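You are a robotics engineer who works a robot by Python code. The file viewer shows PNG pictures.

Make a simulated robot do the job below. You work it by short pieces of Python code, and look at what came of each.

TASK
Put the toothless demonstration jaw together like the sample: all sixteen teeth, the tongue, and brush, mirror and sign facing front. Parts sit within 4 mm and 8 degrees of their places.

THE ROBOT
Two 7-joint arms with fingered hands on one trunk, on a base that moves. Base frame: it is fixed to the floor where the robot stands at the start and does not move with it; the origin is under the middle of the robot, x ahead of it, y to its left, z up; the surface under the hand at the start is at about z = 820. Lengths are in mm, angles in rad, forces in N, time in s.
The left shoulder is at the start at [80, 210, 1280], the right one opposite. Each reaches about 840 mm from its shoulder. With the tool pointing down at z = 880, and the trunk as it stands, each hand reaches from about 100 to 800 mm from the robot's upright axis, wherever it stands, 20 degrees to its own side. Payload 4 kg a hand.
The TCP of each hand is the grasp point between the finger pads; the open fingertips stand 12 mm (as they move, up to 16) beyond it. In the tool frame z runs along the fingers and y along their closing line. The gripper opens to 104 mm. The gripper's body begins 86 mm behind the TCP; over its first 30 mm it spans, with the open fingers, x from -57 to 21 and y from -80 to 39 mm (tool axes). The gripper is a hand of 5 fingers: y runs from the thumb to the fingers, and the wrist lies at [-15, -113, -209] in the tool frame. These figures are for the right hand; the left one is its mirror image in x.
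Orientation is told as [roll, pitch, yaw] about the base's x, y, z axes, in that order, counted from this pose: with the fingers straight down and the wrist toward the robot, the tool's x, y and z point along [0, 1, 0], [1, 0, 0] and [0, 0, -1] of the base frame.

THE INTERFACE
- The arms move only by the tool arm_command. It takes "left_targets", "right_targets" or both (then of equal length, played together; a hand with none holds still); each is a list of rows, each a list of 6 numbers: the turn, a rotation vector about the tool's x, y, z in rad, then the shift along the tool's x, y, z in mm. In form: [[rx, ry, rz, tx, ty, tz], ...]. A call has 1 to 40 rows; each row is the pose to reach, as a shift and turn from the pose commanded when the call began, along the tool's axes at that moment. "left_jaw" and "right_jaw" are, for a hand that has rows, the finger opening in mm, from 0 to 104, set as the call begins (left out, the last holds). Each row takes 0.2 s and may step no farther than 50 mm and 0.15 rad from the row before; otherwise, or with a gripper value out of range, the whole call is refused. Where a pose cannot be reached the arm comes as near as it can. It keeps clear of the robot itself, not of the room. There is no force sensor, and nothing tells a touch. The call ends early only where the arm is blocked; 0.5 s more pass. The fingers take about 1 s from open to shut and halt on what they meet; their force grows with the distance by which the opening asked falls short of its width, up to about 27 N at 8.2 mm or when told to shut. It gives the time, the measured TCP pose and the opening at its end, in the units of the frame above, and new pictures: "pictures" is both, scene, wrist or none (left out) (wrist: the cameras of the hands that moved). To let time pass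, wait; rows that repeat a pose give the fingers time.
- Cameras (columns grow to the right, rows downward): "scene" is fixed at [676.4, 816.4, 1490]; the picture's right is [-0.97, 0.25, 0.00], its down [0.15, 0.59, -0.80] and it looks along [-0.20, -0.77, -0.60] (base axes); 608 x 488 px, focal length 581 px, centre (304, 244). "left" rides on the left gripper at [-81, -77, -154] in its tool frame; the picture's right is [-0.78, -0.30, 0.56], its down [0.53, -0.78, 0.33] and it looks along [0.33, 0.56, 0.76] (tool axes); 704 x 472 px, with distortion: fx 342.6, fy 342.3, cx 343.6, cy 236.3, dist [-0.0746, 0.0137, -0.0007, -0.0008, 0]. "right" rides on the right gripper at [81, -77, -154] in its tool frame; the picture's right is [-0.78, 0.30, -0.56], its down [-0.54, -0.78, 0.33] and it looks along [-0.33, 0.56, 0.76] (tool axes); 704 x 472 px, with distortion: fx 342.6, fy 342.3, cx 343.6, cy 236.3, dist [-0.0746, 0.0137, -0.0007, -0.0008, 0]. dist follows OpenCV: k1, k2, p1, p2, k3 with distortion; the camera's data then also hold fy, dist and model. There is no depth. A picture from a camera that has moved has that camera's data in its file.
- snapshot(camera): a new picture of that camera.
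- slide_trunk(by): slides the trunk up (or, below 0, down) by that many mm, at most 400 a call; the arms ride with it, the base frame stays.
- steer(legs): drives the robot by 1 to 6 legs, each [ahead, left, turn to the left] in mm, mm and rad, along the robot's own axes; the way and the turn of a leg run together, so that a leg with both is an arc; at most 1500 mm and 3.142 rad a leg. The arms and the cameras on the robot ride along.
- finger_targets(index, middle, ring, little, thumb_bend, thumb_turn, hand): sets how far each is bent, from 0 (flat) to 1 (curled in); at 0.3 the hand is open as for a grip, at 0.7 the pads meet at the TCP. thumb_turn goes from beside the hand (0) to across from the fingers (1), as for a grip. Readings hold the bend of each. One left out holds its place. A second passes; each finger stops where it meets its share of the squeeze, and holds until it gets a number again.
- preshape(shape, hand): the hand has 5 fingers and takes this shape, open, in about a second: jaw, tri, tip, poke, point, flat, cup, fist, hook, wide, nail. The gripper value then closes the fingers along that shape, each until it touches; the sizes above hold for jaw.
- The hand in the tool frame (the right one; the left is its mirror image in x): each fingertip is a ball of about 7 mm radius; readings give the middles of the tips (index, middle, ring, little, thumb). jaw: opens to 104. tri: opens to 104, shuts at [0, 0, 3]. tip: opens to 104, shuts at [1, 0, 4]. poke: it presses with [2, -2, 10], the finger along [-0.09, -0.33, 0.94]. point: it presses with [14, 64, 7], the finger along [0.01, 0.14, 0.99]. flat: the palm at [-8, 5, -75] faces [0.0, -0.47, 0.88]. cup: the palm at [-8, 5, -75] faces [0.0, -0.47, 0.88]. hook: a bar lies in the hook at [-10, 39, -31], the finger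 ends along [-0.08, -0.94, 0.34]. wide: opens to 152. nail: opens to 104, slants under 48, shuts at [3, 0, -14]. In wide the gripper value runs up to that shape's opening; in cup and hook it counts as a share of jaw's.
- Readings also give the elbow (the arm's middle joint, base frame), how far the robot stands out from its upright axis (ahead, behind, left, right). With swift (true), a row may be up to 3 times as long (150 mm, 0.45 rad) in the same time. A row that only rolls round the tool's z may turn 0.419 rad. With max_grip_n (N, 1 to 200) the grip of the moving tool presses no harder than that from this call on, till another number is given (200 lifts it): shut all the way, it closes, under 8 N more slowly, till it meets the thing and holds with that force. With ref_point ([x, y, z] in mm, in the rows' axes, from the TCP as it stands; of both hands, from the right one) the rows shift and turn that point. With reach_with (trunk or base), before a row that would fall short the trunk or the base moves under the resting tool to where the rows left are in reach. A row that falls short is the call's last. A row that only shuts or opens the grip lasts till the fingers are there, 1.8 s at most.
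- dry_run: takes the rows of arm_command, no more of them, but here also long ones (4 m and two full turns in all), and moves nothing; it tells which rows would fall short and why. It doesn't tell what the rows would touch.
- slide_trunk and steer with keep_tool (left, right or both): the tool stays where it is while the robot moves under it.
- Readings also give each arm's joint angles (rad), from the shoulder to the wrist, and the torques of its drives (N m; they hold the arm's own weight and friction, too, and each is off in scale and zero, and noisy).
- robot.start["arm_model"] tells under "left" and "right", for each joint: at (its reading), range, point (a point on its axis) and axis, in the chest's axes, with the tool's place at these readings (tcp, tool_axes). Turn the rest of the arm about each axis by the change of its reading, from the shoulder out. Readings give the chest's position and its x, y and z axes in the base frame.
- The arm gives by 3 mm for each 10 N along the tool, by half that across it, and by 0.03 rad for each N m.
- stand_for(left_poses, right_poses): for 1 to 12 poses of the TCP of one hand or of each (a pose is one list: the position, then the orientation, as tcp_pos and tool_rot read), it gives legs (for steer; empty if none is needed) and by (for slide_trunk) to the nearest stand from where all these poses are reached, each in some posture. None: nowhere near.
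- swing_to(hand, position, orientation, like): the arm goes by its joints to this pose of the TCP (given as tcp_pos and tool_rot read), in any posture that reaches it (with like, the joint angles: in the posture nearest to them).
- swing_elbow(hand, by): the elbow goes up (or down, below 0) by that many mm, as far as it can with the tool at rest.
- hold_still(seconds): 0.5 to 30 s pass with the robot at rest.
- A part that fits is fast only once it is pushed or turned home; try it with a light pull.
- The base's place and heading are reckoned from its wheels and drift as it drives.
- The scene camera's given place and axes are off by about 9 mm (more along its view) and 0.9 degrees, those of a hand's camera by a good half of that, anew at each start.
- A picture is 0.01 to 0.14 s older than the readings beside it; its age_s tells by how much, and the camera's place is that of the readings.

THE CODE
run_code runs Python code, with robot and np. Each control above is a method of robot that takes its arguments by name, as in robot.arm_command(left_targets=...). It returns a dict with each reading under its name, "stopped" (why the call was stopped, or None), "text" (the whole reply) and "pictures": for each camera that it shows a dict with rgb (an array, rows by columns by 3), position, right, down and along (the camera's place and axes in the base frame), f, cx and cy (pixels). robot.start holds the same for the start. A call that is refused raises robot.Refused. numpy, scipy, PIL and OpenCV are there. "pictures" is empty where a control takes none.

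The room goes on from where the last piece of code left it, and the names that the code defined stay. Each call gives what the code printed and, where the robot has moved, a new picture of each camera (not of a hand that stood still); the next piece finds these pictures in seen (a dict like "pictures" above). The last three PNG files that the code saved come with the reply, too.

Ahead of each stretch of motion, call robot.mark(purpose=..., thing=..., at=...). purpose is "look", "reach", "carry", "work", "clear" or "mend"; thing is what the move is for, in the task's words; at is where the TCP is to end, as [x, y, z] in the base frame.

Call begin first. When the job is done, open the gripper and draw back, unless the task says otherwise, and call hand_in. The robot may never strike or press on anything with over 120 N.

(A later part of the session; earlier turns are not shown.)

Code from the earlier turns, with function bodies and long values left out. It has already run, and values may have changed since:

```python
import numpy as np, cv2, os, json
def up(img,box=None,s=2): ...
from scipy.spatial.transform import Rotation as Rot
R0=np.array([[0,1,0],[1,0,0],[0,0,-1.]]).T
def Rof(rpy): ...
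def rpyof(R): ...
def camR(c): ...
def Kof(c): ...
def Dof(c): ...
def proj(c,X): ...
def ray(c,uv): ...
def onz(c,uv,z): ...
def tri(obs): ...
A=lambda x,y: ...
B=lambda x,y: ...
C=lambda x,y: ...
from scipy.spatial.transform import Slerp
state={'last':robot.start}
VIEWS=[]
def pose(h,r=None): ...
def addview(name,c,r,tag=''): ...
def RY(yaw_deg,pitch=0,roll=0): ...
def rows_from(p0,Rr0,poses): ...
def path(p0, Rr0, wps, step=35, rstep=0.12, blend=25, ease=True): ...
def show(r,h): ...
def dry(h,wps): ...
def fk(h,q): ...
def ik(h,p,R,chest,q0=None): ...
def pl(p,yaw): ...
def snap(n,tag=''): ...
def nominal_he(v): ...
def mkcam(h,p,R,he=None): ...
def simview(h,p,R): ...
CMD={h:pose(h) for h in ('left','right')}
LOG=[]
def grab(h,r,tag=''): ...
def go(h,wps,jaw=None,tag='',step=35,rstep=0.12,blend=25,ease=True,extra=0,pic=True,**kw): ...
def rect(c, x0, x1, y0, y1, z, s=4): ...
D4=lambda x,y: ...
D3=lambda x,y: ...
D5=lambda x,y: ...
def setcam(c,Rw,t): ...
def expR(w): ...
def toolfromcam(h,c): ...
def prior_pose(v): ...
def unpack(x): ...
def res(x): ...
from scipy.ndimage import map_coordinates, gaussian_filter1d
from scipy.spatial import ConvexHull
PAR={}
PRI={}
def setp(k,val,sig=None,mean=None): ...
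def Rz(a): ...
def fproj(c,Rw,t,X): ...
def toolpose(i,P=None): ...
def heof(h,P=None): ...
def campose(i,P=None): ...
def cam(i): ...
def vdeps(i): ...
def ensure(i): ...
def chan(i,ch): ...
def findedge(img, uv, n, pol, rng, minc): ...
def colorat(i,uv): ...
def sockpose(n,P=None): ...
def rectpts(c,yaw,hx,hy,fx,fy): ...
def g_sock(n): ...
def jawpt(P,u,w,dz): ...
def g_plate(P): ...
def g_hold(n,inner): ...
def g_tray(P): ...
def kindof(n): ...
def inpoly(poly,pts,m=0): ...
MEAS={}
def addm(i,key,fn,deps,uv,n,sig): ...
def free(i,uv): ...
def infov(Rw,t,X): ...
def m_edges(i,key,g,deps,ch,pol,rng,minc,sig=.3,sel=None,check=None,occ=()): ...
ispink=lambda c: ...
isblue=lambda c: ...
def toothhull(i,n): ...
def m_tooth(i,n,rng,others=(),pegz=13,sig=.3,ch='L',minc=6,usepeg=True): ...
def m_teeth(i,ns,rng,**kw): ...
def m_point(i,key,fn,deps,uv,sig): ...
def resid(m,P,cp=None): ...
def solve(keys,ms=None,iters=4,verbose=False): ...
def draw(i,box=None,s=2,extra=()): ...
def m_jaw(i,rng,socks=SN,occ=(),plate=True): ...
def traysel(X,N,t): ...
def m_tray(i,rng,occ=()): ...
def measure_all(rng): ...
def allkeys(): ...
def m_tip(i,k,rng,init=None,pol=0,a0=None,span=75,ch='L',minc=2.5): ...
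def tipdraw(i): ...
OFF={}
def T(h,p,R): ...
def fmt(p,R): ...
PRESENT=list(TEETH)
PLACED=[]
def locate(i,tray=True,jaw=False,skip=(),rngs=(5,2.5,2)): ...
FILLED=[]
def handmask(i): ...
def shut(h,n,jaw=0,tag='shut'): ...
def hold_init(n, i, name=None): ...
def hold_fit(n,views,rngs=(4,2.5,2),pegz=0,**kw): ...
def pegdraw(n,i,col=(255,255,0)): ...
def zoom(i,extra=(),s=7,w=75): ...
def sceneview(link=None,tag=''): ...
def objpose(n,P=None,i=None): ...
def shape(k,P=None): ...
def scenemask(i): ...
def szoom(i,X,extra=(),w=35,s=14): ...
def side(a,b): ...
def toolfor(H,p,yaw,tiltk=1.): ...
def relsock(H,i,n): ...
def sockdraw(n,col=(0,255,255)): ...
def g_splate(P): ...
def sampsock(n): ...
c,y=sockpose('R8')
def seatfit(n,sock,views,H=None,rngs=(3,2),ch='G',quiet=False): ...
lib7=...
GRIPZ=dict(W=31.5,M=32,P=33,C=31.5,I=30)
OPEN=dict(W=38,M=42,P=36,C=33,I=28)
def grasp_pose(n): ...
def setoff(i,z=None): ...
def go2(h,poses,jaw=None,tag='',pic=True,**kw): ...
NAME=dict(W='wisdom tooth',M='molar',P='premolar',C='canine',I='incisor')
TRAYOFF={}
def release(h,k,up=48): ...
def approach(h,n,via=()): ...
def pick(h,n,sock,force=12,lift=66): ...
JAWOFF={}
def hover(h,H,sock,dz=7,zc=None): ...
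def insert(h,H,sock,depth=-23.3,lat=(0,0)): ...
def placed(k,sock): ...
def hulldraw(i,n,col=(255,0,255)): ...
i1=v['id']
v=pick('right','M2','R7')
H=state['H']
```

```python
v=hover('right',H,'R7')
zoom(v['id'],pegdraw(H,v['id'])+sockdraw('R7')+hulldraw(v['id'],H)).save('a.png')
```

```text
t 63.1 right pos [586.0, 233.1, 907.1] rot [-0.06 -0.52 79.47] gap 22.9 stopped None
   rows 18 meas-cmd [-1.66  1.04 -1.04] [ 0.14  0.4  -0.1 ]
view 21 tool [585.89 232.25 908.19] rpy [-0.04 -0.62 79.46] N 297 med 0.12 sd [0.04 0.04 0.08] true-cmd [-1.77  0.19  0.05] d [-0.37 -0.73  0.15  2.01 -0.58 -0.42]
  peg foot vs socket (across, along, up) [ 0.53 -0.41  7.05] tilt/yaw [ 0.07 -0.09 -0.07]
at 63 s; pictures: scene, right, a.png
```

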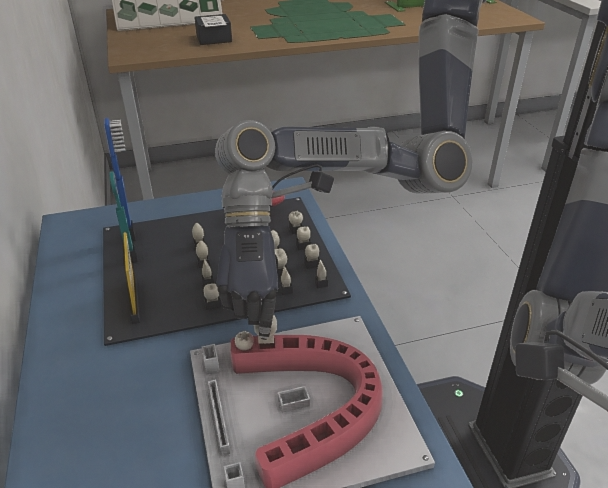

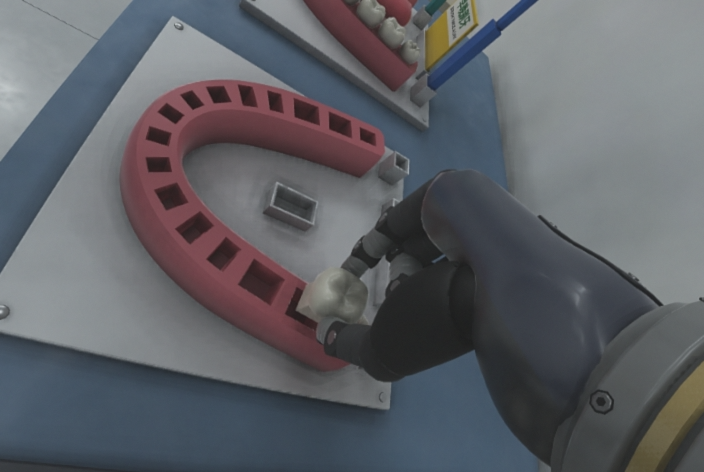

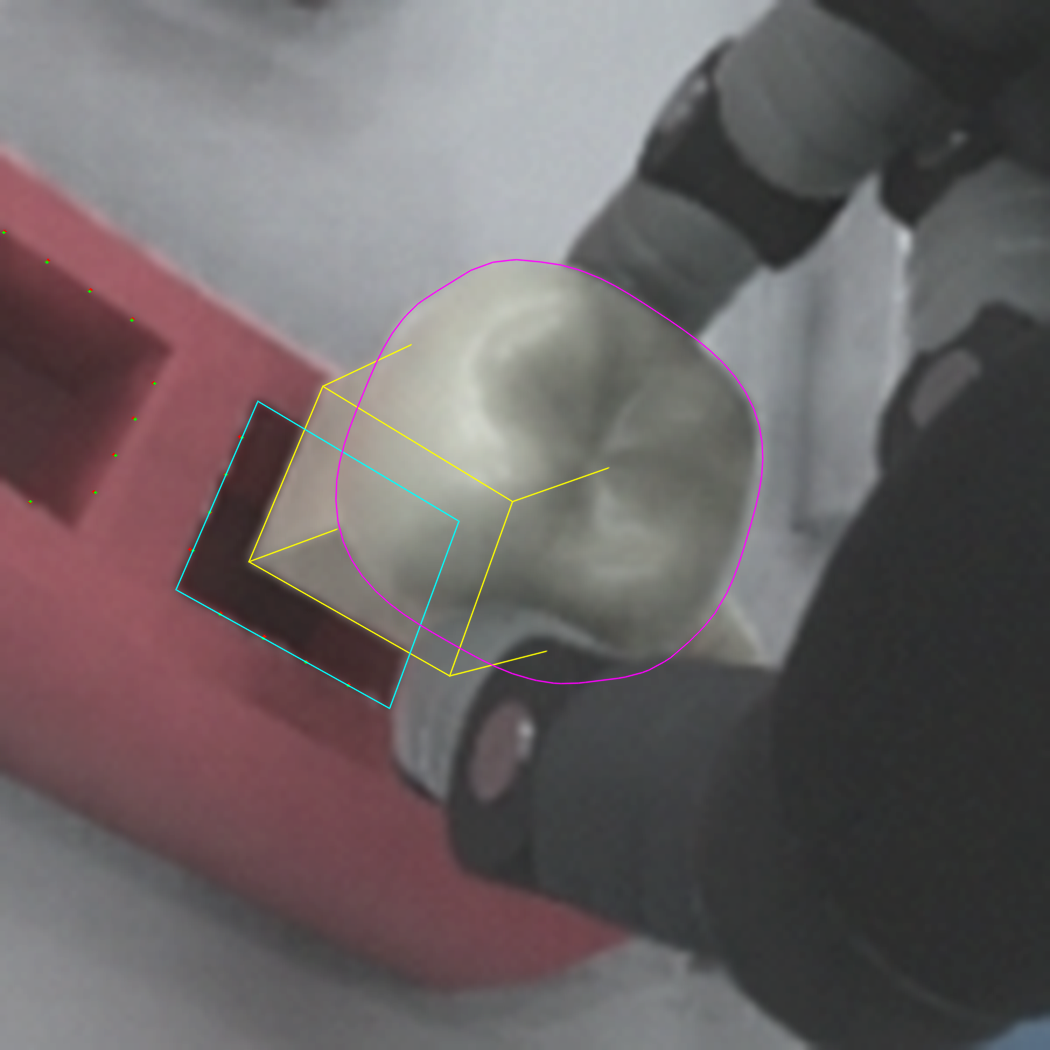

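```python
v,d=insert('right',H,'R7')
zoom(v['id'],sockdraw('R7')+hulldraw(v['id'],H)).save('a.png')
```

```text
t 64.9 right pos [584.7, 233.0, 878.8] rot [-0.52 -0.46 79.53] gap 22.9 stopped None
   rows 8 meas-cmd [-2.43  1.32  0.96] [ 0.1   0.01 -0.12]
view 22 tool [585.04 231.48 878.66] rpy [-0.55 -0.58 79.45] N 275 med 0.14 sd [0.03 0.04 0.08] true-cmd [-2.09 -0.2   0.82] d [ 0.13 -0.82 -0.21  2.1  -0.42  0.28]
  peg foot vs socket (across, along, up) [ -0.41   0.   -22.49] tilt/yaw [-0.44 -0.05 -0.1 ]
   tips [-0.4 19.2  3.4] [ -0.2 -19.6   3.2] gap 22.9
at 65 s; pictures: scene, right, a.png
```

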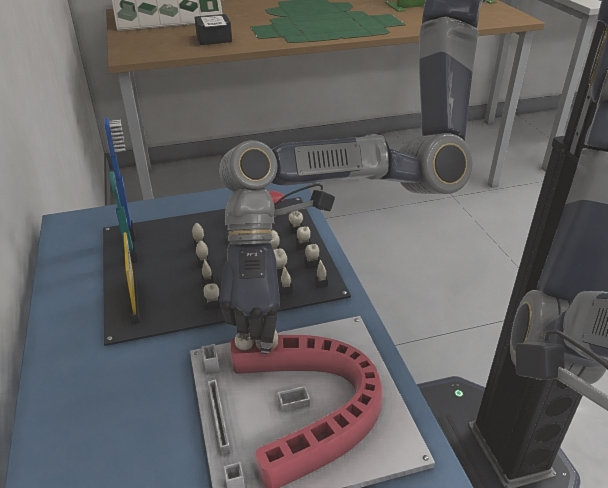

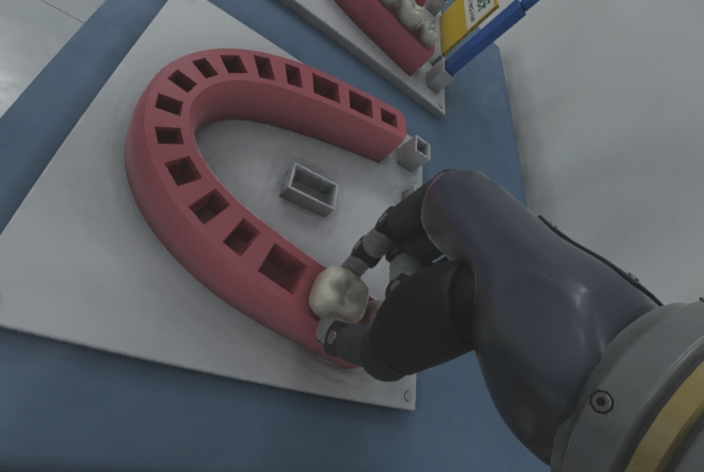

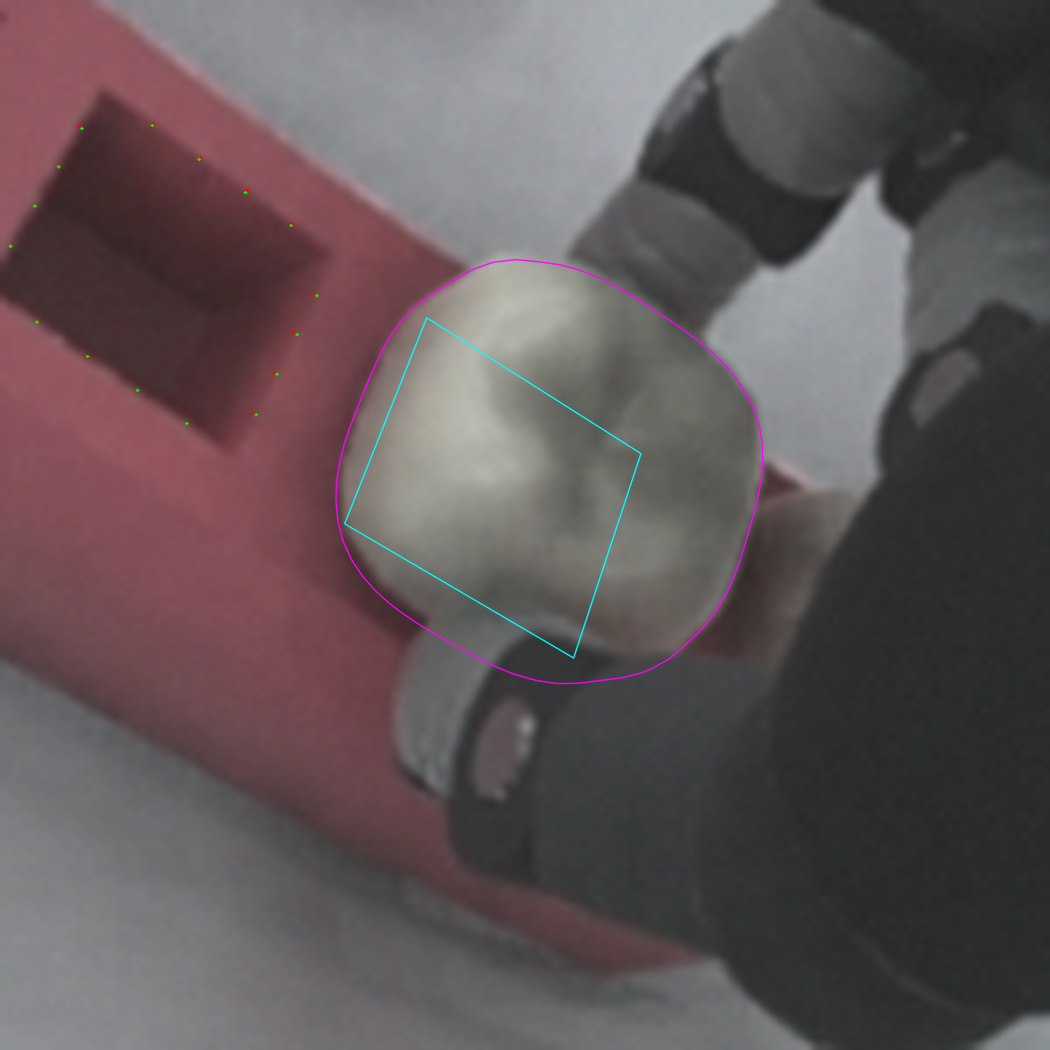

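```python
def okhold(H):
    q=PAR['o_'+H]; m=MEAS.get((state['liftview'],H)); r=np.abs(resid(m,PAR)*m['sig']) if m else np.array([9.])
    ok=len(r)>=14 and np.median(r)<.3 and np.abs(q[:3]-PRI['o_'+H][0][:3]).max()<3.5 and np.abs(np.degrees(q[3:])).max()<7
    if not ok: print('HOLD CHECK FAILED')
    return ok
def cycle(h,prev,n,sock,**kw):
    ims=[]
    if prev:
        v=release(h,prev[0]); placed(*prev); locate(v['id'],jaw=True); i=v['id']
        ims.append(zoom(i,sum([hulldraw(i,m) for m in PLACED[-2:]],[]),4,85))
    approach(h,n); v=pick(h,n,sock,**kw); H=state['H']; ims.append(zoom(v['id'],pegdraw(H,v['id']),5,68))
    (side(*ims) if len(ims)>1 else ims[0]).save('a.png')
    if okhold(H):
        v=hover(h,H,sock); zoom(v['id'],pegdraw(H,v['id'])+sockdraw(sock)+hulldraw(v['id'],H),6,65).save('b.png')
    return H
H=cycle('right',('M','R7'),'M4','R6')
```

```text
t 67.8 right pos [586.9, 232.7, 927.3] rot [-0.52 -0.46 79.53] gap 40.5 stopped None
   rows 7 meas-cmd [-0.23  1.02  1.46] [ 0.1   0.01 -0.12]
view 23 tool [585.49 231.78 926.73] rpy [-0.56 -0.48 79.48] N 294 med 0.12 sd [0.05 0.05 0.08] true-cmd [-1.64  0.1   0.89] d [-0.24 -0.94 -0.54  1.43 -0.12 -0.04]
t 71.3 right pos [526.3, -28.7, 886.7] rot [ 0.   -0.23  1.38] gap 40.5 stopped None
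   rows 15 meas-cmd [-0.35 -2.14 -0.26] [-0.01 -0.08  0.2 ]
view 24 tool [525.86 -27.9  887.03] rpy [ 0.02 -0.11  1.31] N 373 med 0.12 sd [0.02 0.02 0.04] true-cmd [-0.79 -1.34  0.07] d [-0.94 -0.44 -0.64 -0.39  1.74 -0.96]
t 73.3 right pos [523.4, -27.9, 860.2] rot [ 0.   -0.23  1.38] gap 40.5 stopped None
   rows 5 meas-cmd [-2.17 -2.69  0.6 ] [ 0.02 -0.19  0.27]
t 74.8 right pos [523.8, -26.5, 860.1] rot [ 0.   -0.34  1.38] gap 21.9 stopped None
   tips [0.0, 18.1, 4.5] [0.2, -22.0, 3.0]
   view 25
view 25 tool [524.11 -26.8  859.22] rpy [ 0.02 -0.2   1.34] N 373 med 0.13 sd [0.02 0.01 0.03] true-cmd [-1.45 -1.59 -0.39] d [-0.11 -0.19 -0.62  0.53  1.09  0.44]
   before [  0.85   0.22 -34.91]
t 76.4 right pos [523.1, -25.6, 926.1] rot [0.23 0.34 0.92] gap 22.2 stopped None
   rows 5 meas-cmd [-2.47 -0.39  0.5 ] [ 0.23  0.39 -0.19]
view 26 tool [523.19 -26.26 925.43] rpy [0.24 0.36 0.89] N 307 med 0.11 sd [0.03 0.04 0.06] true-cmd [-2.38 -1.06 -0.18] d [-0.21 -0.4  -0.34  0.98  0.92  0.34]
@M4 foot [  0.16   0.53 -34.7 ] yaw,tiltx,tilty [-0.63 -0.31 -2.43] sd [0.16 0.15 0.43] [0.48 0.31 0.39] N 42 med 0.08
   tips [-1.1 16.4  4.2] [  0.2 -22.    3. ] gap 22.2
t 81.5 right pos [553.1, 239.7, 907.9] rot [-0.17  2.41 76.6 ] gap 21.6 stopped None
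   rows 18 meas-cmd [-0.74 -0.39  0.65] [ 0.17 -0.08  0.13]
view 27 tool [552.55 239.28 907.63] rpy [-0.17  2.31 76.53] N 279 med 0.10 sd [0.04 0.04 0.08] true-cmd [-1.29 -0.81  0.39] d [-0.49 -0.55 -0.33  1.57 -0.39 -1.03]
  peg foot vs socket (across, along, up) [-0.78 -0.97  7.38] tilt/yaw [-0.48 -0.13  0.16]
at 82 s; pictures: scene, right, a.png, b.png
```

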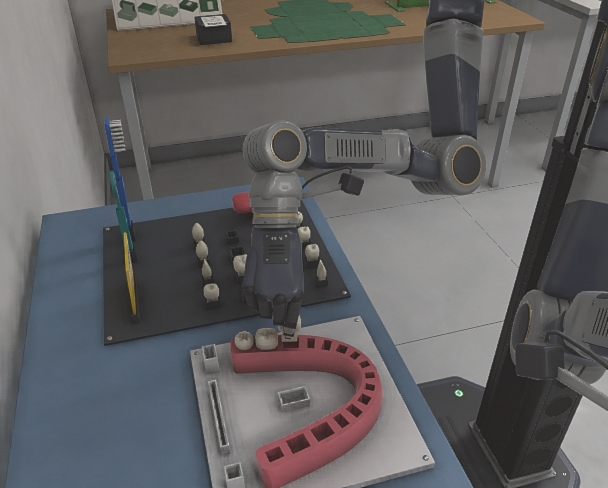

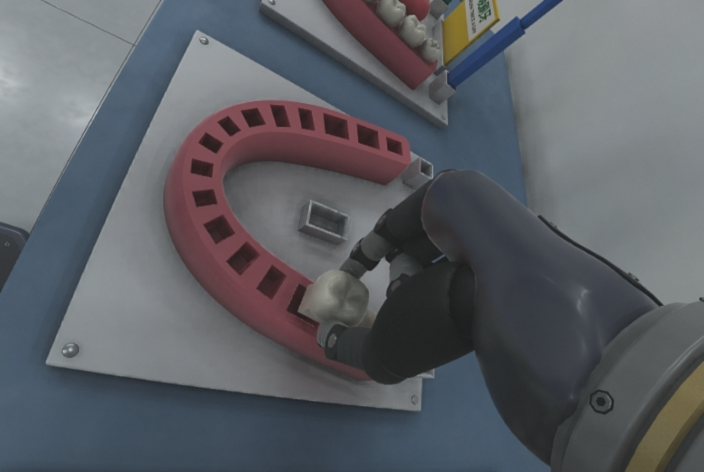

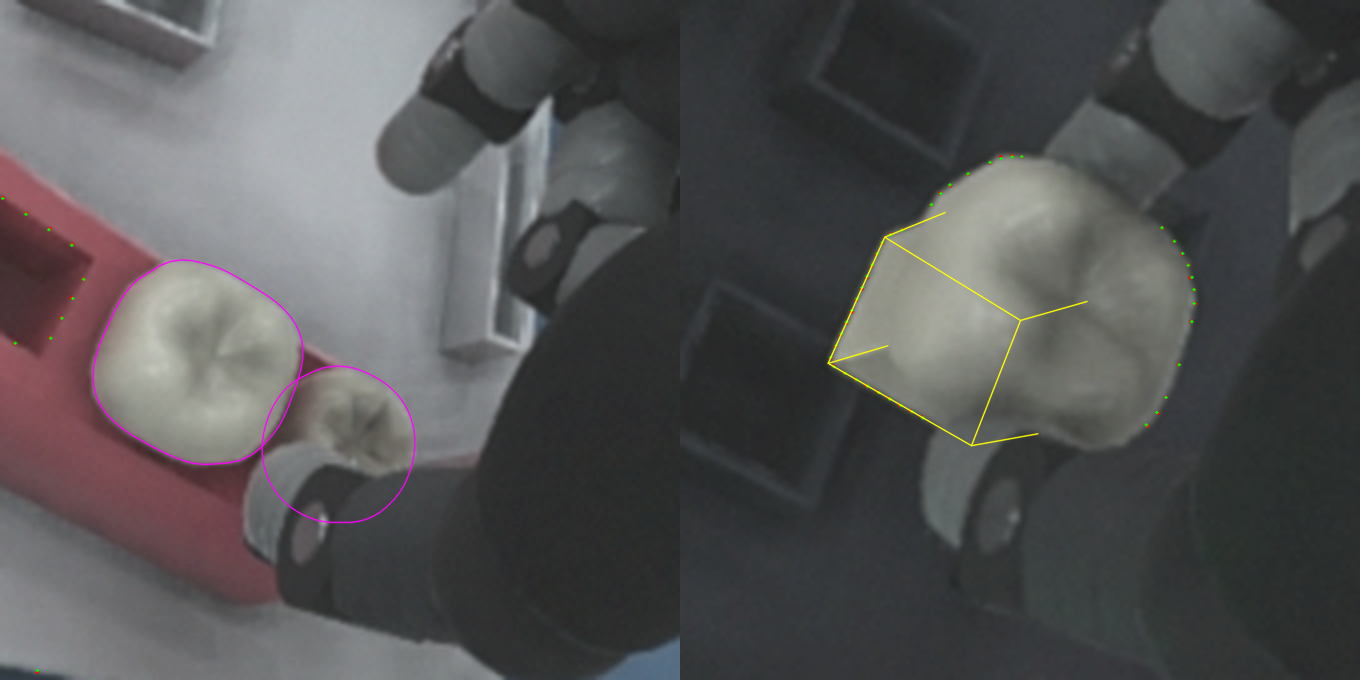

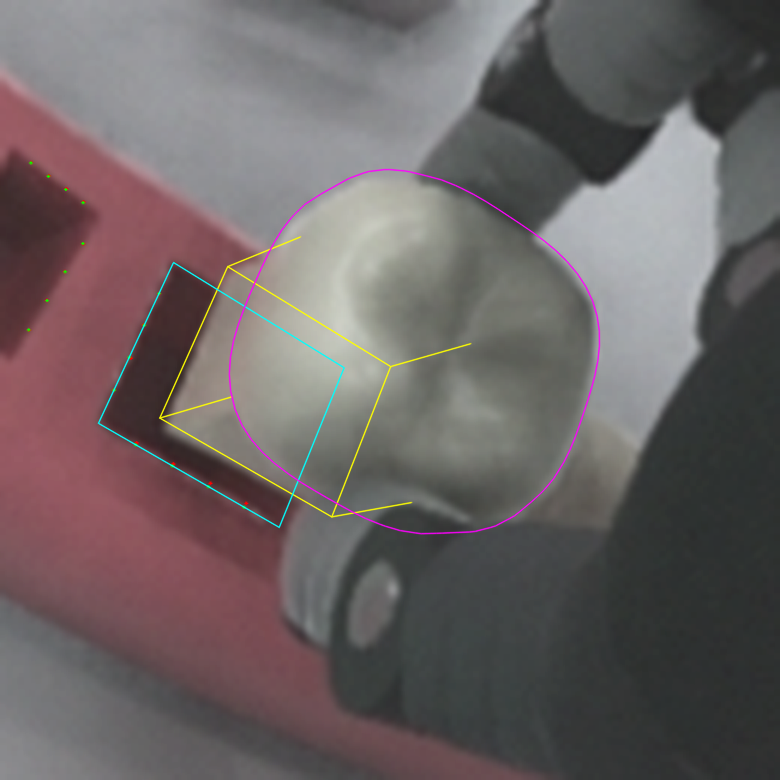

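```python
lib8=r'''
_fe=globals().get('_fe',findedge); _ch=globals().get('_ch',chan)
def chan(i,ch):
    if ch=='C':
        v=VIEWS[i]
        if 'chC' not in v:
            f=v['c']['rgb'].astype(np.float32); L=f.mean(2); v['chC']=np.stack([L,1.2*(f[...,0]-f[...,1]),1.5*(f[...,1]-f[...,2])],-1)
        return v['chC']
    return _ch(i,ch)
def findedge(img,uv,n,pol,rng,minc):
    if img.ndim==2: return _fe(img,uv,n,pol,rng,minc)
    ts=np.arange(-rng-2,rng+2.01,.25); tg=np.c_[-n[:,1],n[:,0]]; g=0
    for ch in range(3):
        pr=0
        for o in (-.7,0,.7):
            q=uv[:,None,:]+ts[None,:,None]*n[:,None,:]+o*tg[:,None,:]
            pr=pr+map_coordinates(img[...,ch],[q[...,1],q[...,0]],order=1,mode='nearest')/3
        g=g+(gaussian_filter1d(pr,2.2,axis=1,order=1,mode='nearest')*4)**2
    g=np.sqrt(g); gw=g*np.exp(-.5*(ts/(1.5*rng))**2); k=8+np.argmax(gw[:,8:-8],1); r=np.arange(len(k))
    for _ in range(2): k=np.where(g[r,k+1]>g[r,k],k+1,np.where(g[r,k-1]>g[r,k],k-1,k))
    a,b,c=g[r,k-1],g[r,k],g[r,k+1]; den=a-2*b+c
    off=ts[k]+.25*np.clip(.5*(a-c)/np.where(den<-1e-6,den,-1e-6),-1,1); H,W=img.shape[:2]
    return off,(b>minc)&(b>=a)&(b>=c)&(uv[:,0]>3)&(uv[:,0]<W-4)&(uv[:,1]>3)&(uv[:,1]<H-4),b
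def refit(H,i):
    old=PAR['o_'+H].copy(); setp('o_'+H,old,[1,1,.4,.03,.04,.04])
    hold_fit(H,[i],rngs=(3,2,1.5),ch='C',minc=4); d=PAR['o_'+H]-old; print('   change',d[:3],np.degrees(d[3:]))
'''
exec(lib8); open('lib8.py','w').write(lib8)
i=VIEWS[-1]['id']; refit(H,i); relsock(H,i,'R6')
zoom(i,pegdraw(H,i)+sockdraw('R6')+hulldraw(i,H),8,65).save('b.png')
```

```text
@M4 foot [ -0.06  -0.19 -34.76] yaw,tiltx,tilty [ 1.69 -1.37 -3.52] sd [0.14 0.13 0.34] [0.5  0.27 0.34] N 41 med 0.08
   change [-0.23 -0.72 -0.06] [ 2.32 -1.06 -1.09]
  peg foot vs socket (across, along, up) [-1.08 -1.61  7.33] tilt/yaw [-1.55 -1.2   2.5 ]
at 82 s; pictures: b.png
```

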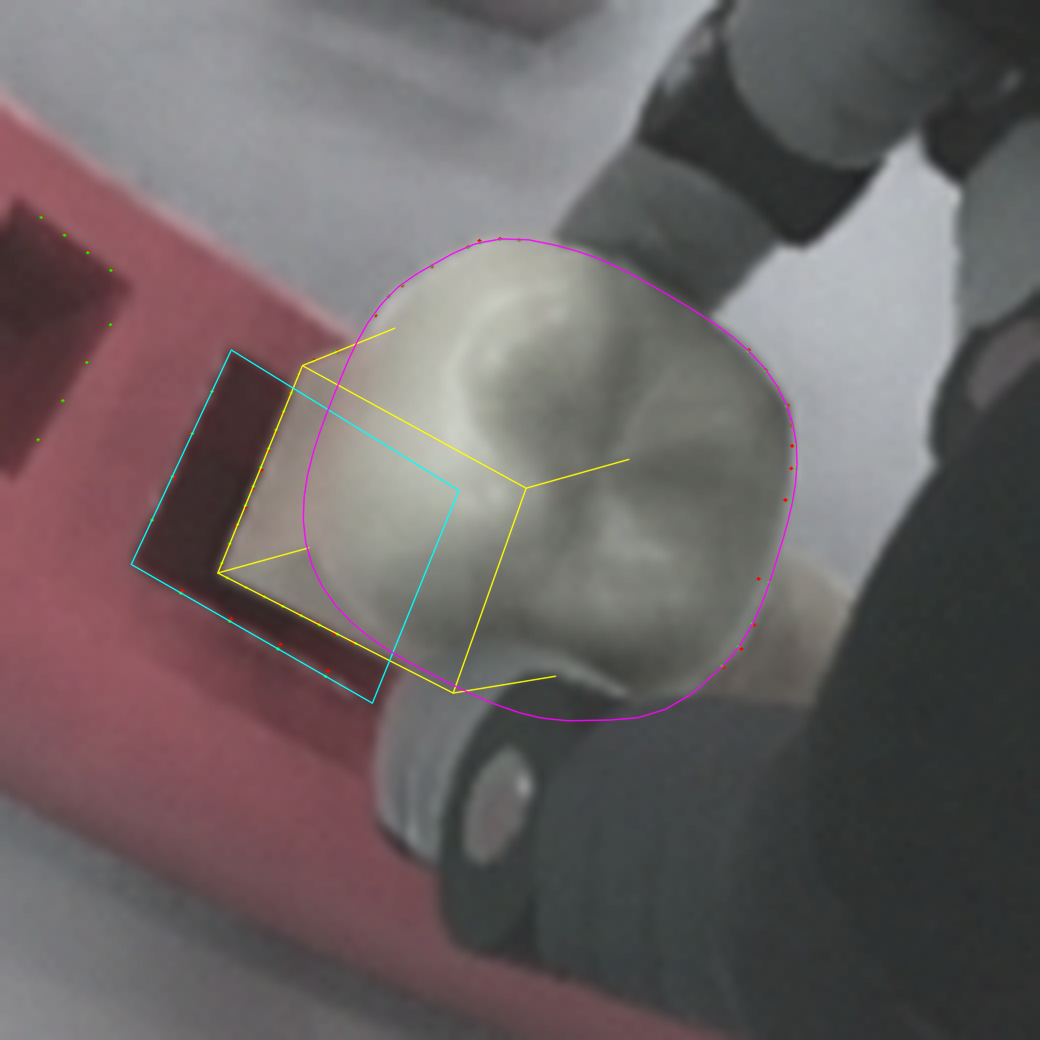

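```python
def seat(h,H,sock,**kw):
    v,d=insert(h,H,sock,**kw); i=v['id']; c,y=sockpose(sock)
    setp('o_'+kindof(H)+'tmp',[c[0],c[1],c[2]-21.5,y,0,0],1)
    zoom(i,hulldraw(i,kindof(H)+'tmp',(0,255,0))+hulldraw(i,H),6,65).save('c.png'); PAR.pop('o_'+kindof(H)+'tmp'); return v,d
v,d=seat('right',H,'R6')
```

```text
t 83.5 right pos [552.4, 241.2, 879.2] rot [ 1.43  3.72 74.26] gap 21.7 stopped None
   rows 8 meas-cmd [-1.18 -0.72  2.24] [0.08 0.01 0.2 ]
view 28 tool [551.73 241.6  878.23] rpy [ 1.43  3.75 74.22] N 273 med 0.11 sd [0.03 0.03 0.06] true-cmd [-1.85 -0.32  1.26] d [-0.3   0.   -0.41  0.55  0.13 -0.41]
  peg foot vs socket (across, along, up) [  0.22   0.69 -22.03] tilt/yaw [0.06 0.23 0.11]
   tips [-1.1 16.4  4.2] [ -1.1 -21.1   2.3] gap 21.7
at 84 s; pictures: scene, right, c.png
```

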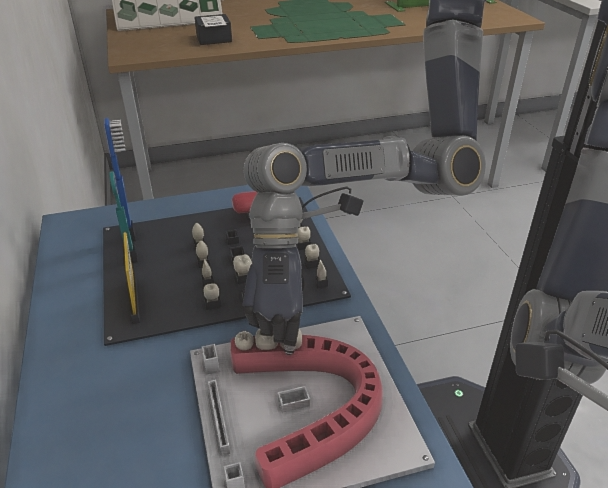

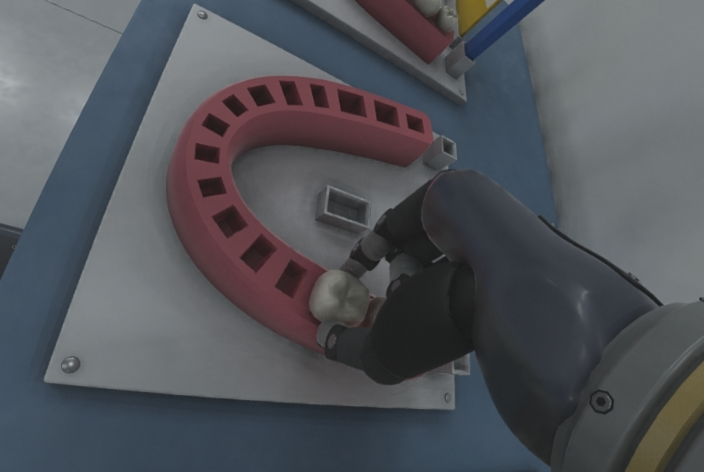

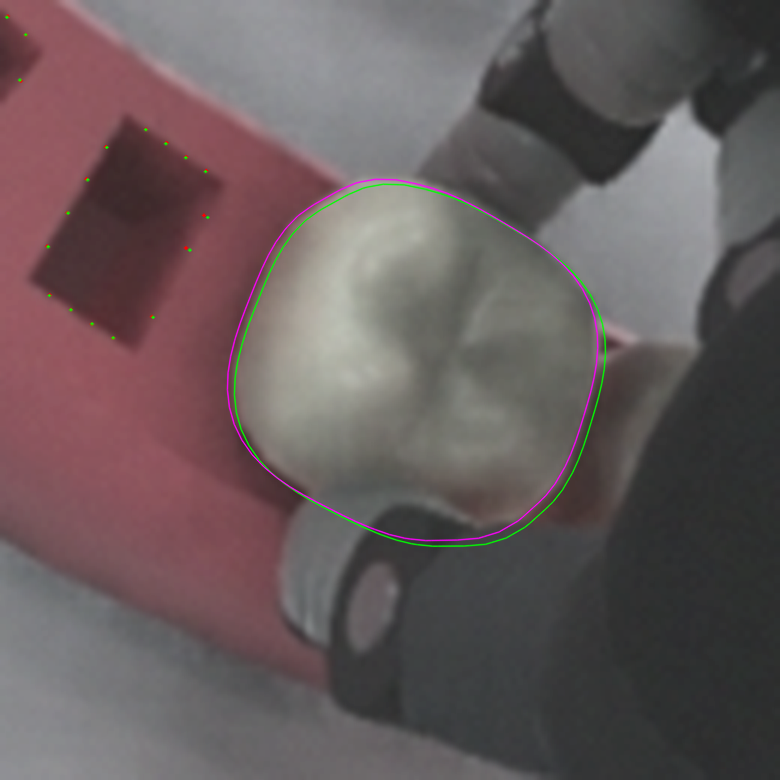

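```python
def cycle(h,prev,n,sock,auto=True,**kw):
    ims=[]
    if prev:
        v=release(h,prev[0]); placed(*prev); locate(v['id'],jaw=True); i=v['id']
        ims.append(zoom(i,sum([hulldraw(i,m) for m in PLACED[-2:]],[]),4,85))
    approach(h,n); v=pick(h,n,sock,**kw); H=state['H']; ims.append(zoom(v['id'],pegdraw(H,v['id']),5,68))
    (side(*ims) if len(ims)>1 else ims[0]).save('a.png')
    if okhold(H):
        v=hover(h,H,sock); i=v['id']; old=PAR['o_'+H].copy(); refit(H,i); d,w=relsock(H,i,sock)
        im=zoom(i,pegdraw(H,i)+sockdraw(sock)+hulldraw(i,H),6,60); im.save('b.png')
        m=MEAS.get((i,H)); r=np.abs(resid(m,PAR)*m['sig']); ch=PAR['o_'+H]-old
        if auto and len(r)>=14 and np.median(r)<.25 and np.abs(ch[:3]).max()<2 and np.abs(np.degrees(ch[3:])).max()<4:
            seat(h,H,sock)
        else: print('NOT INSERTED')
    return H
H=cycle('right',('M','R6'),'P3','R5')
```

```text
t 86.2 right pos [552.2, 241.1, 924.9] rot [ 1.43  3.84 74.26] gap 42.5 stopped None
   rows 7 meas-cmd [-1.38 -0.82 -0.06] [-0.03  0.04  0.2 ]
view 29 tool [552.37 239.48 925.33] rpy [ 1.47  3.81 74.26] N 283 med 0.10 sd [0.04 0.05 0.07] true-cmd [-1.21 -2.44  0.37] d [-0.   -0.63  0.24  1.6   0.17  0.07]
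t 90.0 right pos [464.3, -26.5, 888.9] rot [0.17 0.17 0.97] gap 34.7 stopped None
   rows 14 meas-cmd [0.81 0.08 1.21] [ 0.18  0.21 -0.13]
view 30 tool [462.2  -27.23 888.7 ] rpy [0.23 0.13 0.94] N 306 med 0.12 sd [0.03 0.03 0.07] true-cmd [-1.29 -0.64  1.01] d [-0.79 -0.72  0.11  0.5   0.12 -0.16]
t 91.8 right pos [462.5, -27.8, 863.8] rot [0.11 0.11 1.49] gap 34.7 stopped None
   rows 5 meas-cmd [-1.49 -0.52  3.2 ] [0.35 0.29 0.08]
t 93.3 right pos [462.5, -27.8, 863.8] rot [0.11 0.11 1.49] gap 22.0 stopped None
   tips [-0.5, 17.7, 3.0] [-0.2, -15.7, 1.3]
   view 31
view 31 tool [462.3  -27.6  861.98] rpy [0.13 0.18 1.48] N 297 med 0.14 sd [0.03 0.02 0.07] true-cmd [-1.7  -0.33  1.37] d [-0.89 -0.32 -0.92 -0.49  1.34 -0.55]
   before [  0.82  -0.41 -37.67]
t 94.9 right pos [462.2, -27.1, 928.9] rot [0.11 0.11 1.55] gap 22.4 stopped None
   rows 5 meas-cmd [-1.79  0.18  2.3 ] [0.35 0.29 0.14]
view 32 tool [462.47 -27.84 928.5 ] rpy [0.14 0.15 1.54] N 267 med 0.11 sd [0.04 0.05 0.09] true-cmd [-1.52 -0.56  1.9 ] d [-0.62 -0.15 -0.02  0.83  0.65 -1.17]
@P3 foot [  0.25   0.23 -37.24] yaw,tiltx,tilty [2.37 1.42 2.62] sd [0.21 0.2  0.51] [0.67 0.33 0.68] N 26 med 0.09
   tips [ 0.4 16.3  3.2] [ -0.8 -15.8   2.3] gap 22.4
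t 100.7 right pos [522.4, 246.8, 910.8] rot [-1.26 -2.69 67.84] gap 21.8 stopped None
   rows 17 meas-cmd [-1.07  0.11  1.05] [0.39 0.02 0.12]
view 33 tool [522.15 245.84 910.5 ] rpy [-1.4  -2.78 67.77] N 278 med 0.11 sd [0.03 0.04 0.06] true-cmd [-1.32 -0.85  0.75] d [-0.5  -0.55 -0.47  0.71 -2.57 -0.54]
  peg foot vs socket (across, along, up) [0.05 0.02 7.75] tilt/yaw [ 0.01 -0.16 -0.01]
@P3 foot [  0.22  -0.74 -37.16] yaw,tiltx,tilty [-1.43  0.14  1.57] sd [0.17 0.16 0.37] [0.62 0.24 0.37] N 29 med 0.10
   change [-0.03 -0.97  0.07] [-3.8  -1.28 -1.04]
  peg foot vs socket (across, along, up) [-0.09 -0.86  7.85] tilt/yaw [-1.27 -1.19 -3.82]
t 102.6 right pos [523.0, 246.8, 880.0] rot [ 0.06 -1.26 71.39] gap 22.6 stopped None
   rows 8 meas-cmd [-0.69 -0.56  0.59] [ 0.18  0.14 -0.1 ]
view 34 tool [522.75 247.12 880.56] rpy [ 0.04 -1.41 71.33] N 258 med 0.10 sd [0.03 0.03 0.05] true-cmd [-0.94 -0.23  1.15] d [-1.06 -0.56  0.1   1.23 -1.46 -0.7 ]
  peg foot vs socket (across, along, up) [  0.61  -0.05 -22.16] tilt/yaw [ 0.18  0.16 -0.21]
   tips [ 0.1 17.6  3. ] [ -0.1 -16.4   3.2] gap 22.6
at 103 s; pictures: scene, right, a.png, b.png, c.png
```

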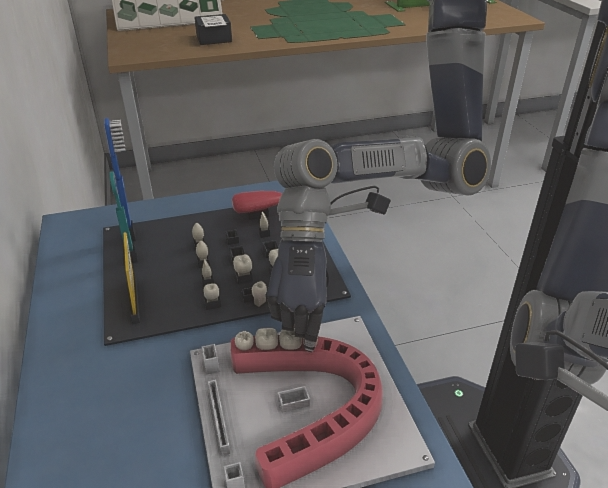

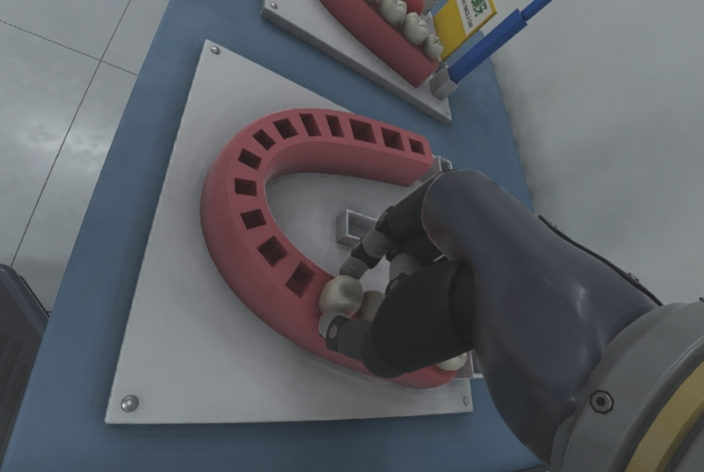

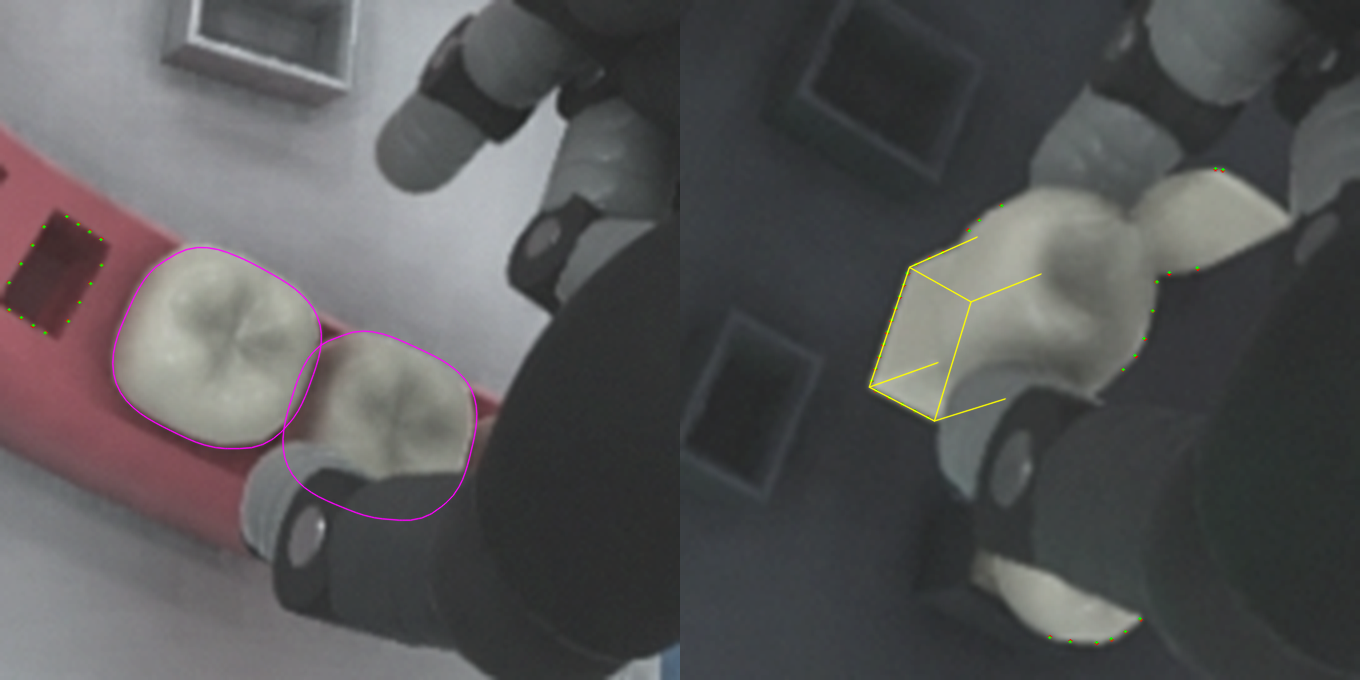

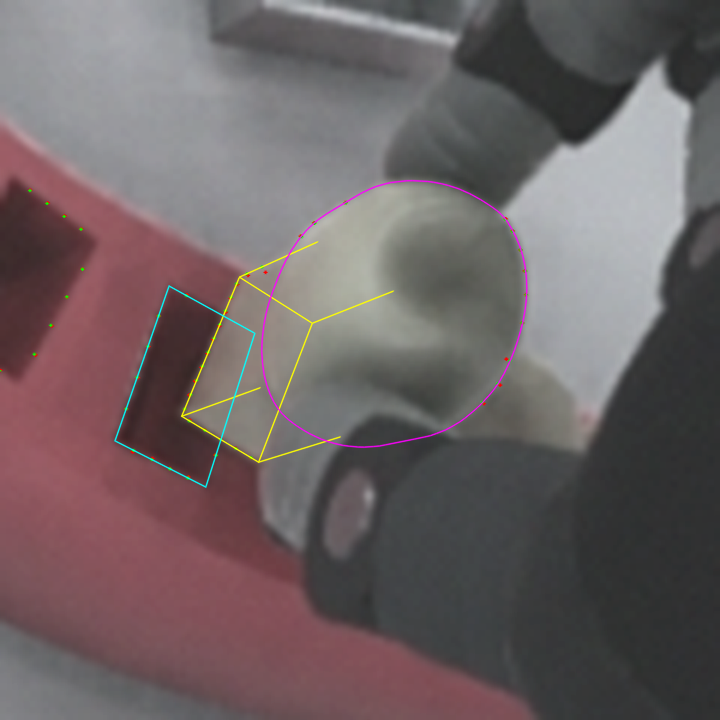

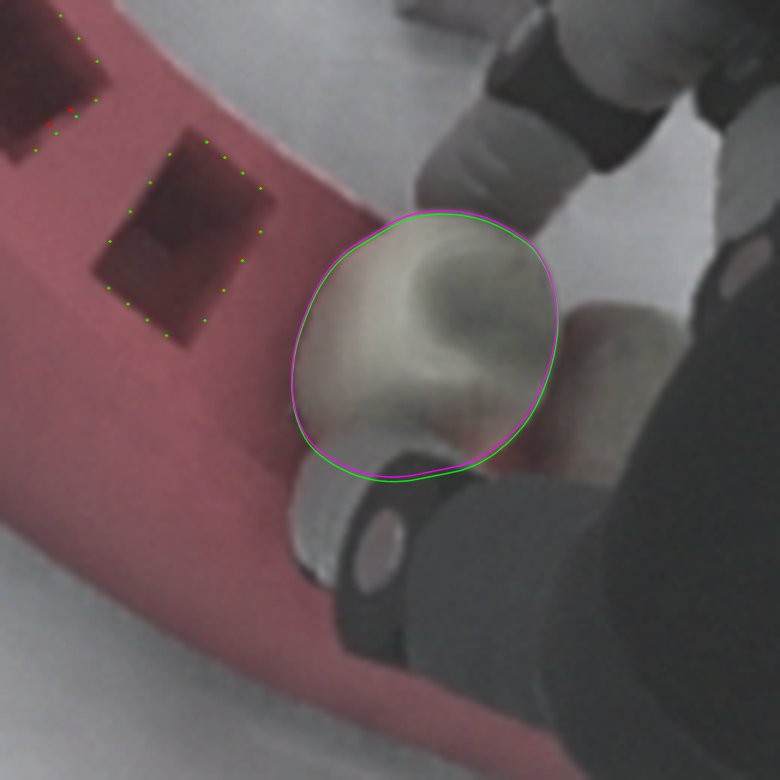

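```python
v=release('right','P'); placed('P','R5'); locate(v['id'],jaw=True); i=v['id']
im1=zoom(i,sum([hulldraw(i,m) for m in PLACED[-2:]],[]),4,85)
print(PAR['o_Pl'],np.degrees(PAR['o_Pl'][3]))
v=approach('right','Pl'); i=v['id']
for j in (18,20,24,26,30,32,i): m_tooth(j,'Pl',2,pegz=0,minc=2.5)
solve(['o_Pl'],iters=2); print(PAR['o_Pl'],np.degrees(PAR['o_Pl'][3]))
side(im1,zoom(i,pegdraw('Pl',i)+tipdraw(i),4,85)).save('a.png')
```

```text
t 105.3 right pos [524.2, 246.1, 929.6] rot [ 0.17 -1.32 71.39] gap 37.0 stopped None
   rows 7 meas-cmd [ 0.51 -1.26  2.19] [ 0.27  0.23 -0.1 ]
view 35 tool [522.57 246.64 929.16] rpy [ 0.03 -1.44 71.32] N 264 med 0.08 sd [0.05 0.05 0.07] true-cmd [-1.12 -0.71  1.75] d [-1.53 -0.28 -0.62  1.26 -2.97  0.27]
[571.19 104.54   0.     0.63   0.     0.  ] 36.19270611440609
t 107.6 right pos [571.7, 104.6, 888.7] rot [-0.11 -0.29 36.33] gap 37.0 stopped None
   rows 9 meas-cmd [-0.54 -0.4   1.01] [ 0.32 -0.13 -0.03]
view 36 tool [571.51 104.53 888.14] rpy [-0.12 -0.13 36.39] N 132 med 0.11 sd [0.04 0.04 0.08] true-cmd [-0.73 -0.48  0.45] d [-0.58  0.19  0.16 -1.14  1.67  1.02]
[571.26 104.55   0.     0.62   0.     0.  ] 35.64141416410408
at 108 s; pictures: scene, right, a.png
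```

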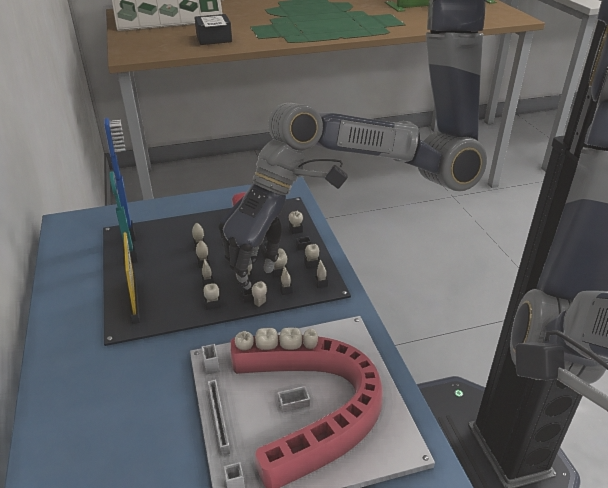

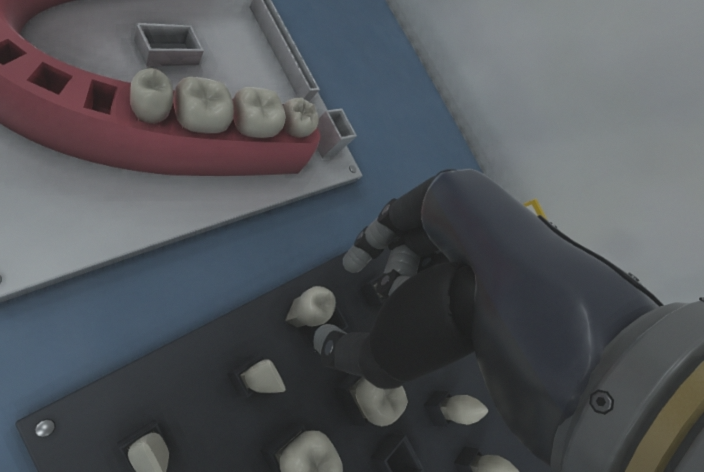

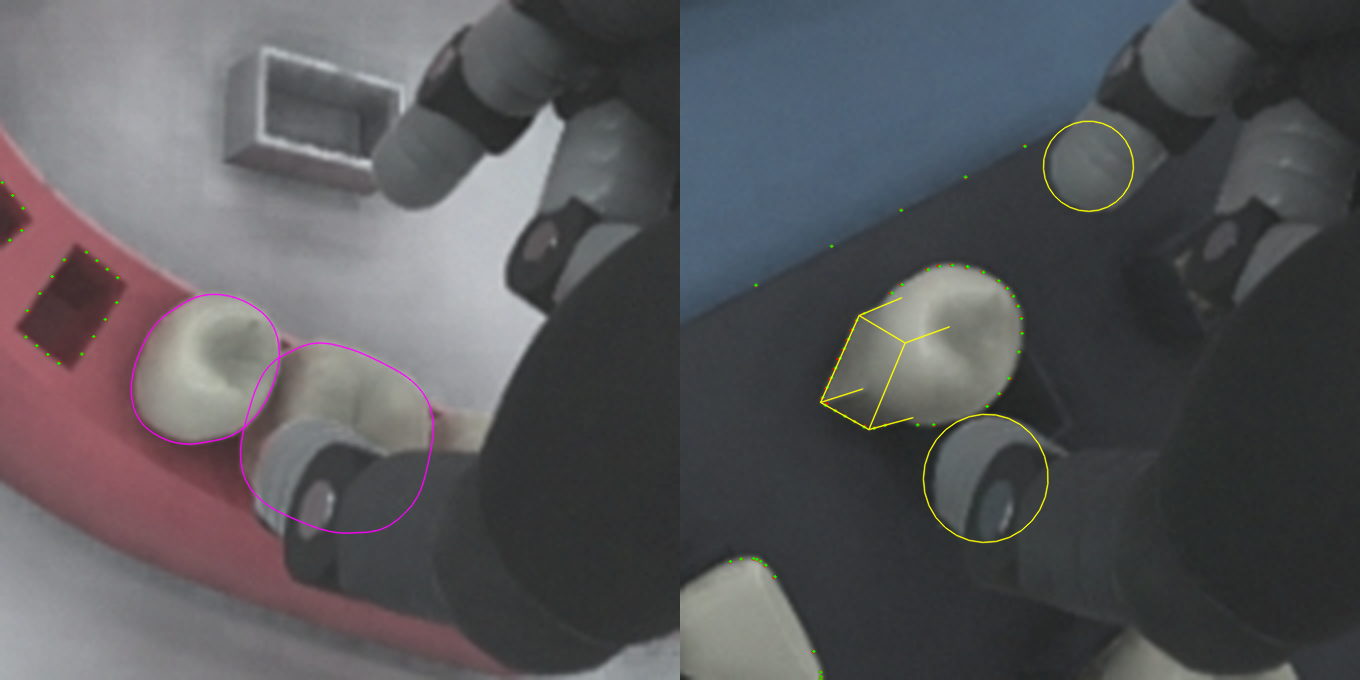

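```python
GRIPZ['P']=32
def finish(h,n,sock,auto=True,**kw):
    v=pick(h,n,sock,**kw); H=state['H']; zoom(v['id'],pegdraw(H,v['id']),5,68).save('a.png')
    if okhold(H): finish2(h,H,sock,auto)
    return H
def finish2(h,H,sock,auto=True):
    v=hover(h,H,sock); i=v['id']; old=PAR['o_'+H].copy(); refit(H,i); d,w=relsock(H,i,sock)
    im=zoom(i,pegdraw(H,i)+sockdraw(sock)+hulldraw(i,H),6,60); im.save('b.png')
    m=MEAS.get((i,H)); r=np.abs(resid(m,PAR)*m['sig']); ch=PAR['o_'+H]-old
    if auto and len(r)>=14 and np.median(r)<.25 and np.abs(ch[:3]).max()<2 and np.abs(np.degrees(ch[3:])).max()<4.5:
        seat(h,H,sock)
    else: print('NOT INSERTED')
H=finish('right','Pl','R4')
```

```text
t 110.9 right pos [569.9, 104.6, 860.2] rot [-0.17 -0.06 35.41] gap 37.0 stopped None
   rows 5 meas-cmd [-1.84 -0.26  0.6 ] [ 0.11 -0.15 -0.2 ]
t 112.6 right pos [569.8, 104.5, 860.4] rot [-0.17  0.06 35.47] gap 20.2 stopped None
   tips [0.0, 16.9, 3.6] [-0.2, -16.5, 2.2]
   view 37
view 37 tool [569.44 104.12 859.79] rpy [-0.2   0.08 35.42] N 91 med 0.16 sd [0.03 0.03 0.09] true-cmd [-2.31 -0.74  0.18] d [-0.2  -0.38 -0.08 -0.04  0.26 -0.22]
   before [  1.78  -0.57 -35.48]
t 114.1 right pos [570.2, 103.8, 926.3] rot [-0.23 -0.06 35.35] gap 19.3 stopped None
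   rows 5 meas-cmd [-1.54 -1.06  0.7 ] [ 0.06 -0.18 -0.26]
view 38 tool [570.54 103.15 926.55] rpy [-0.21  0.07 35.4 ] N 137 med 0.10 sd [0.07 0.07 0.1 ] true-cmd [-1.21 -1.71  0.95] d [-0.83 -1.09 -0.11 -1.02  1.77  1.26]
@Pl foot [  0.26  -0.86 -35.2 ] yaw,tiltx,tilty [1.91 0.17 0.2 ] sd [0.24 0.21 0.52] [0.73 0.43 0.93] N 24 med 0.08
   tips [ 0.  16.9  3.6] [ -0.2 -16.5   2.2] gap 19.3
t 118.0 right pos [500.7, 257.9, 908.1] rot [-0.11  0.34 59.7 ] gap 19.3 stopped None
   rows 12 meas-cmd [-1.91  0.19  0.33] [-0.03  0.17  0.04]
view 39 tool [500.29 257.68 908.25] rpy [-0.08  0.18 59.66] N 261 med 0.09 sd [0.03 0.04 0.06] true-cmd [-2.32 -0.03  0.47] d [-0.66 -0.09 -0.32  1.87 -0.5  -0.42]
  peg foot vs socket (across, along, up) [0.04 1.32 7.47] tilt/yaw [ 0.1   0.38 -0.06]
@Pl foot [  0.17  -1.06 -35.28] yaw,tiltx,tilty [ 1.56 -0.42  0.29] sd [0.17 0.16 0.37] [0.63 0.24 0.38] N 29 med 0.16
   change [-0.09 -0.2  -0.08] [-0.35 -0.59  0.1 ]
  peg foot vs socket (across, along, up) [-0.05  1.17  7.39] tilt/yaw [-0.49  0.49 -0.41]
t 119.8 right pos [502.7, 258.0, 880.7] rot [ 0.69 -0.29 59.99] gap 19.3 stopped None
   rows 8 meas-cmd [-1.07  1.16  3.14] [ 0.26  0.36 -0.08]
view 40 tool [501.53 256.85 879.3 ] rpy [ 0.69 -0.39 59.98] N 242 med 0.11 sd [0.03 0.03 0.05] true-cmd [-2.25  0.01  1.74] d [-1.78 -0.87 -0.6   1.03 -0.66  0.22]
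  peg foot vs socket (across, along, up) [  0.13   0.1  -21.56] tilt/yaw [ 0.26 -0.1  -0.08]
   tips [ 0.  16.9  3.6] [ -0.2 -16.5   2.2] gap 19.3
at 120 s; pictures: scene, right, a.png, b.png, c.png
```

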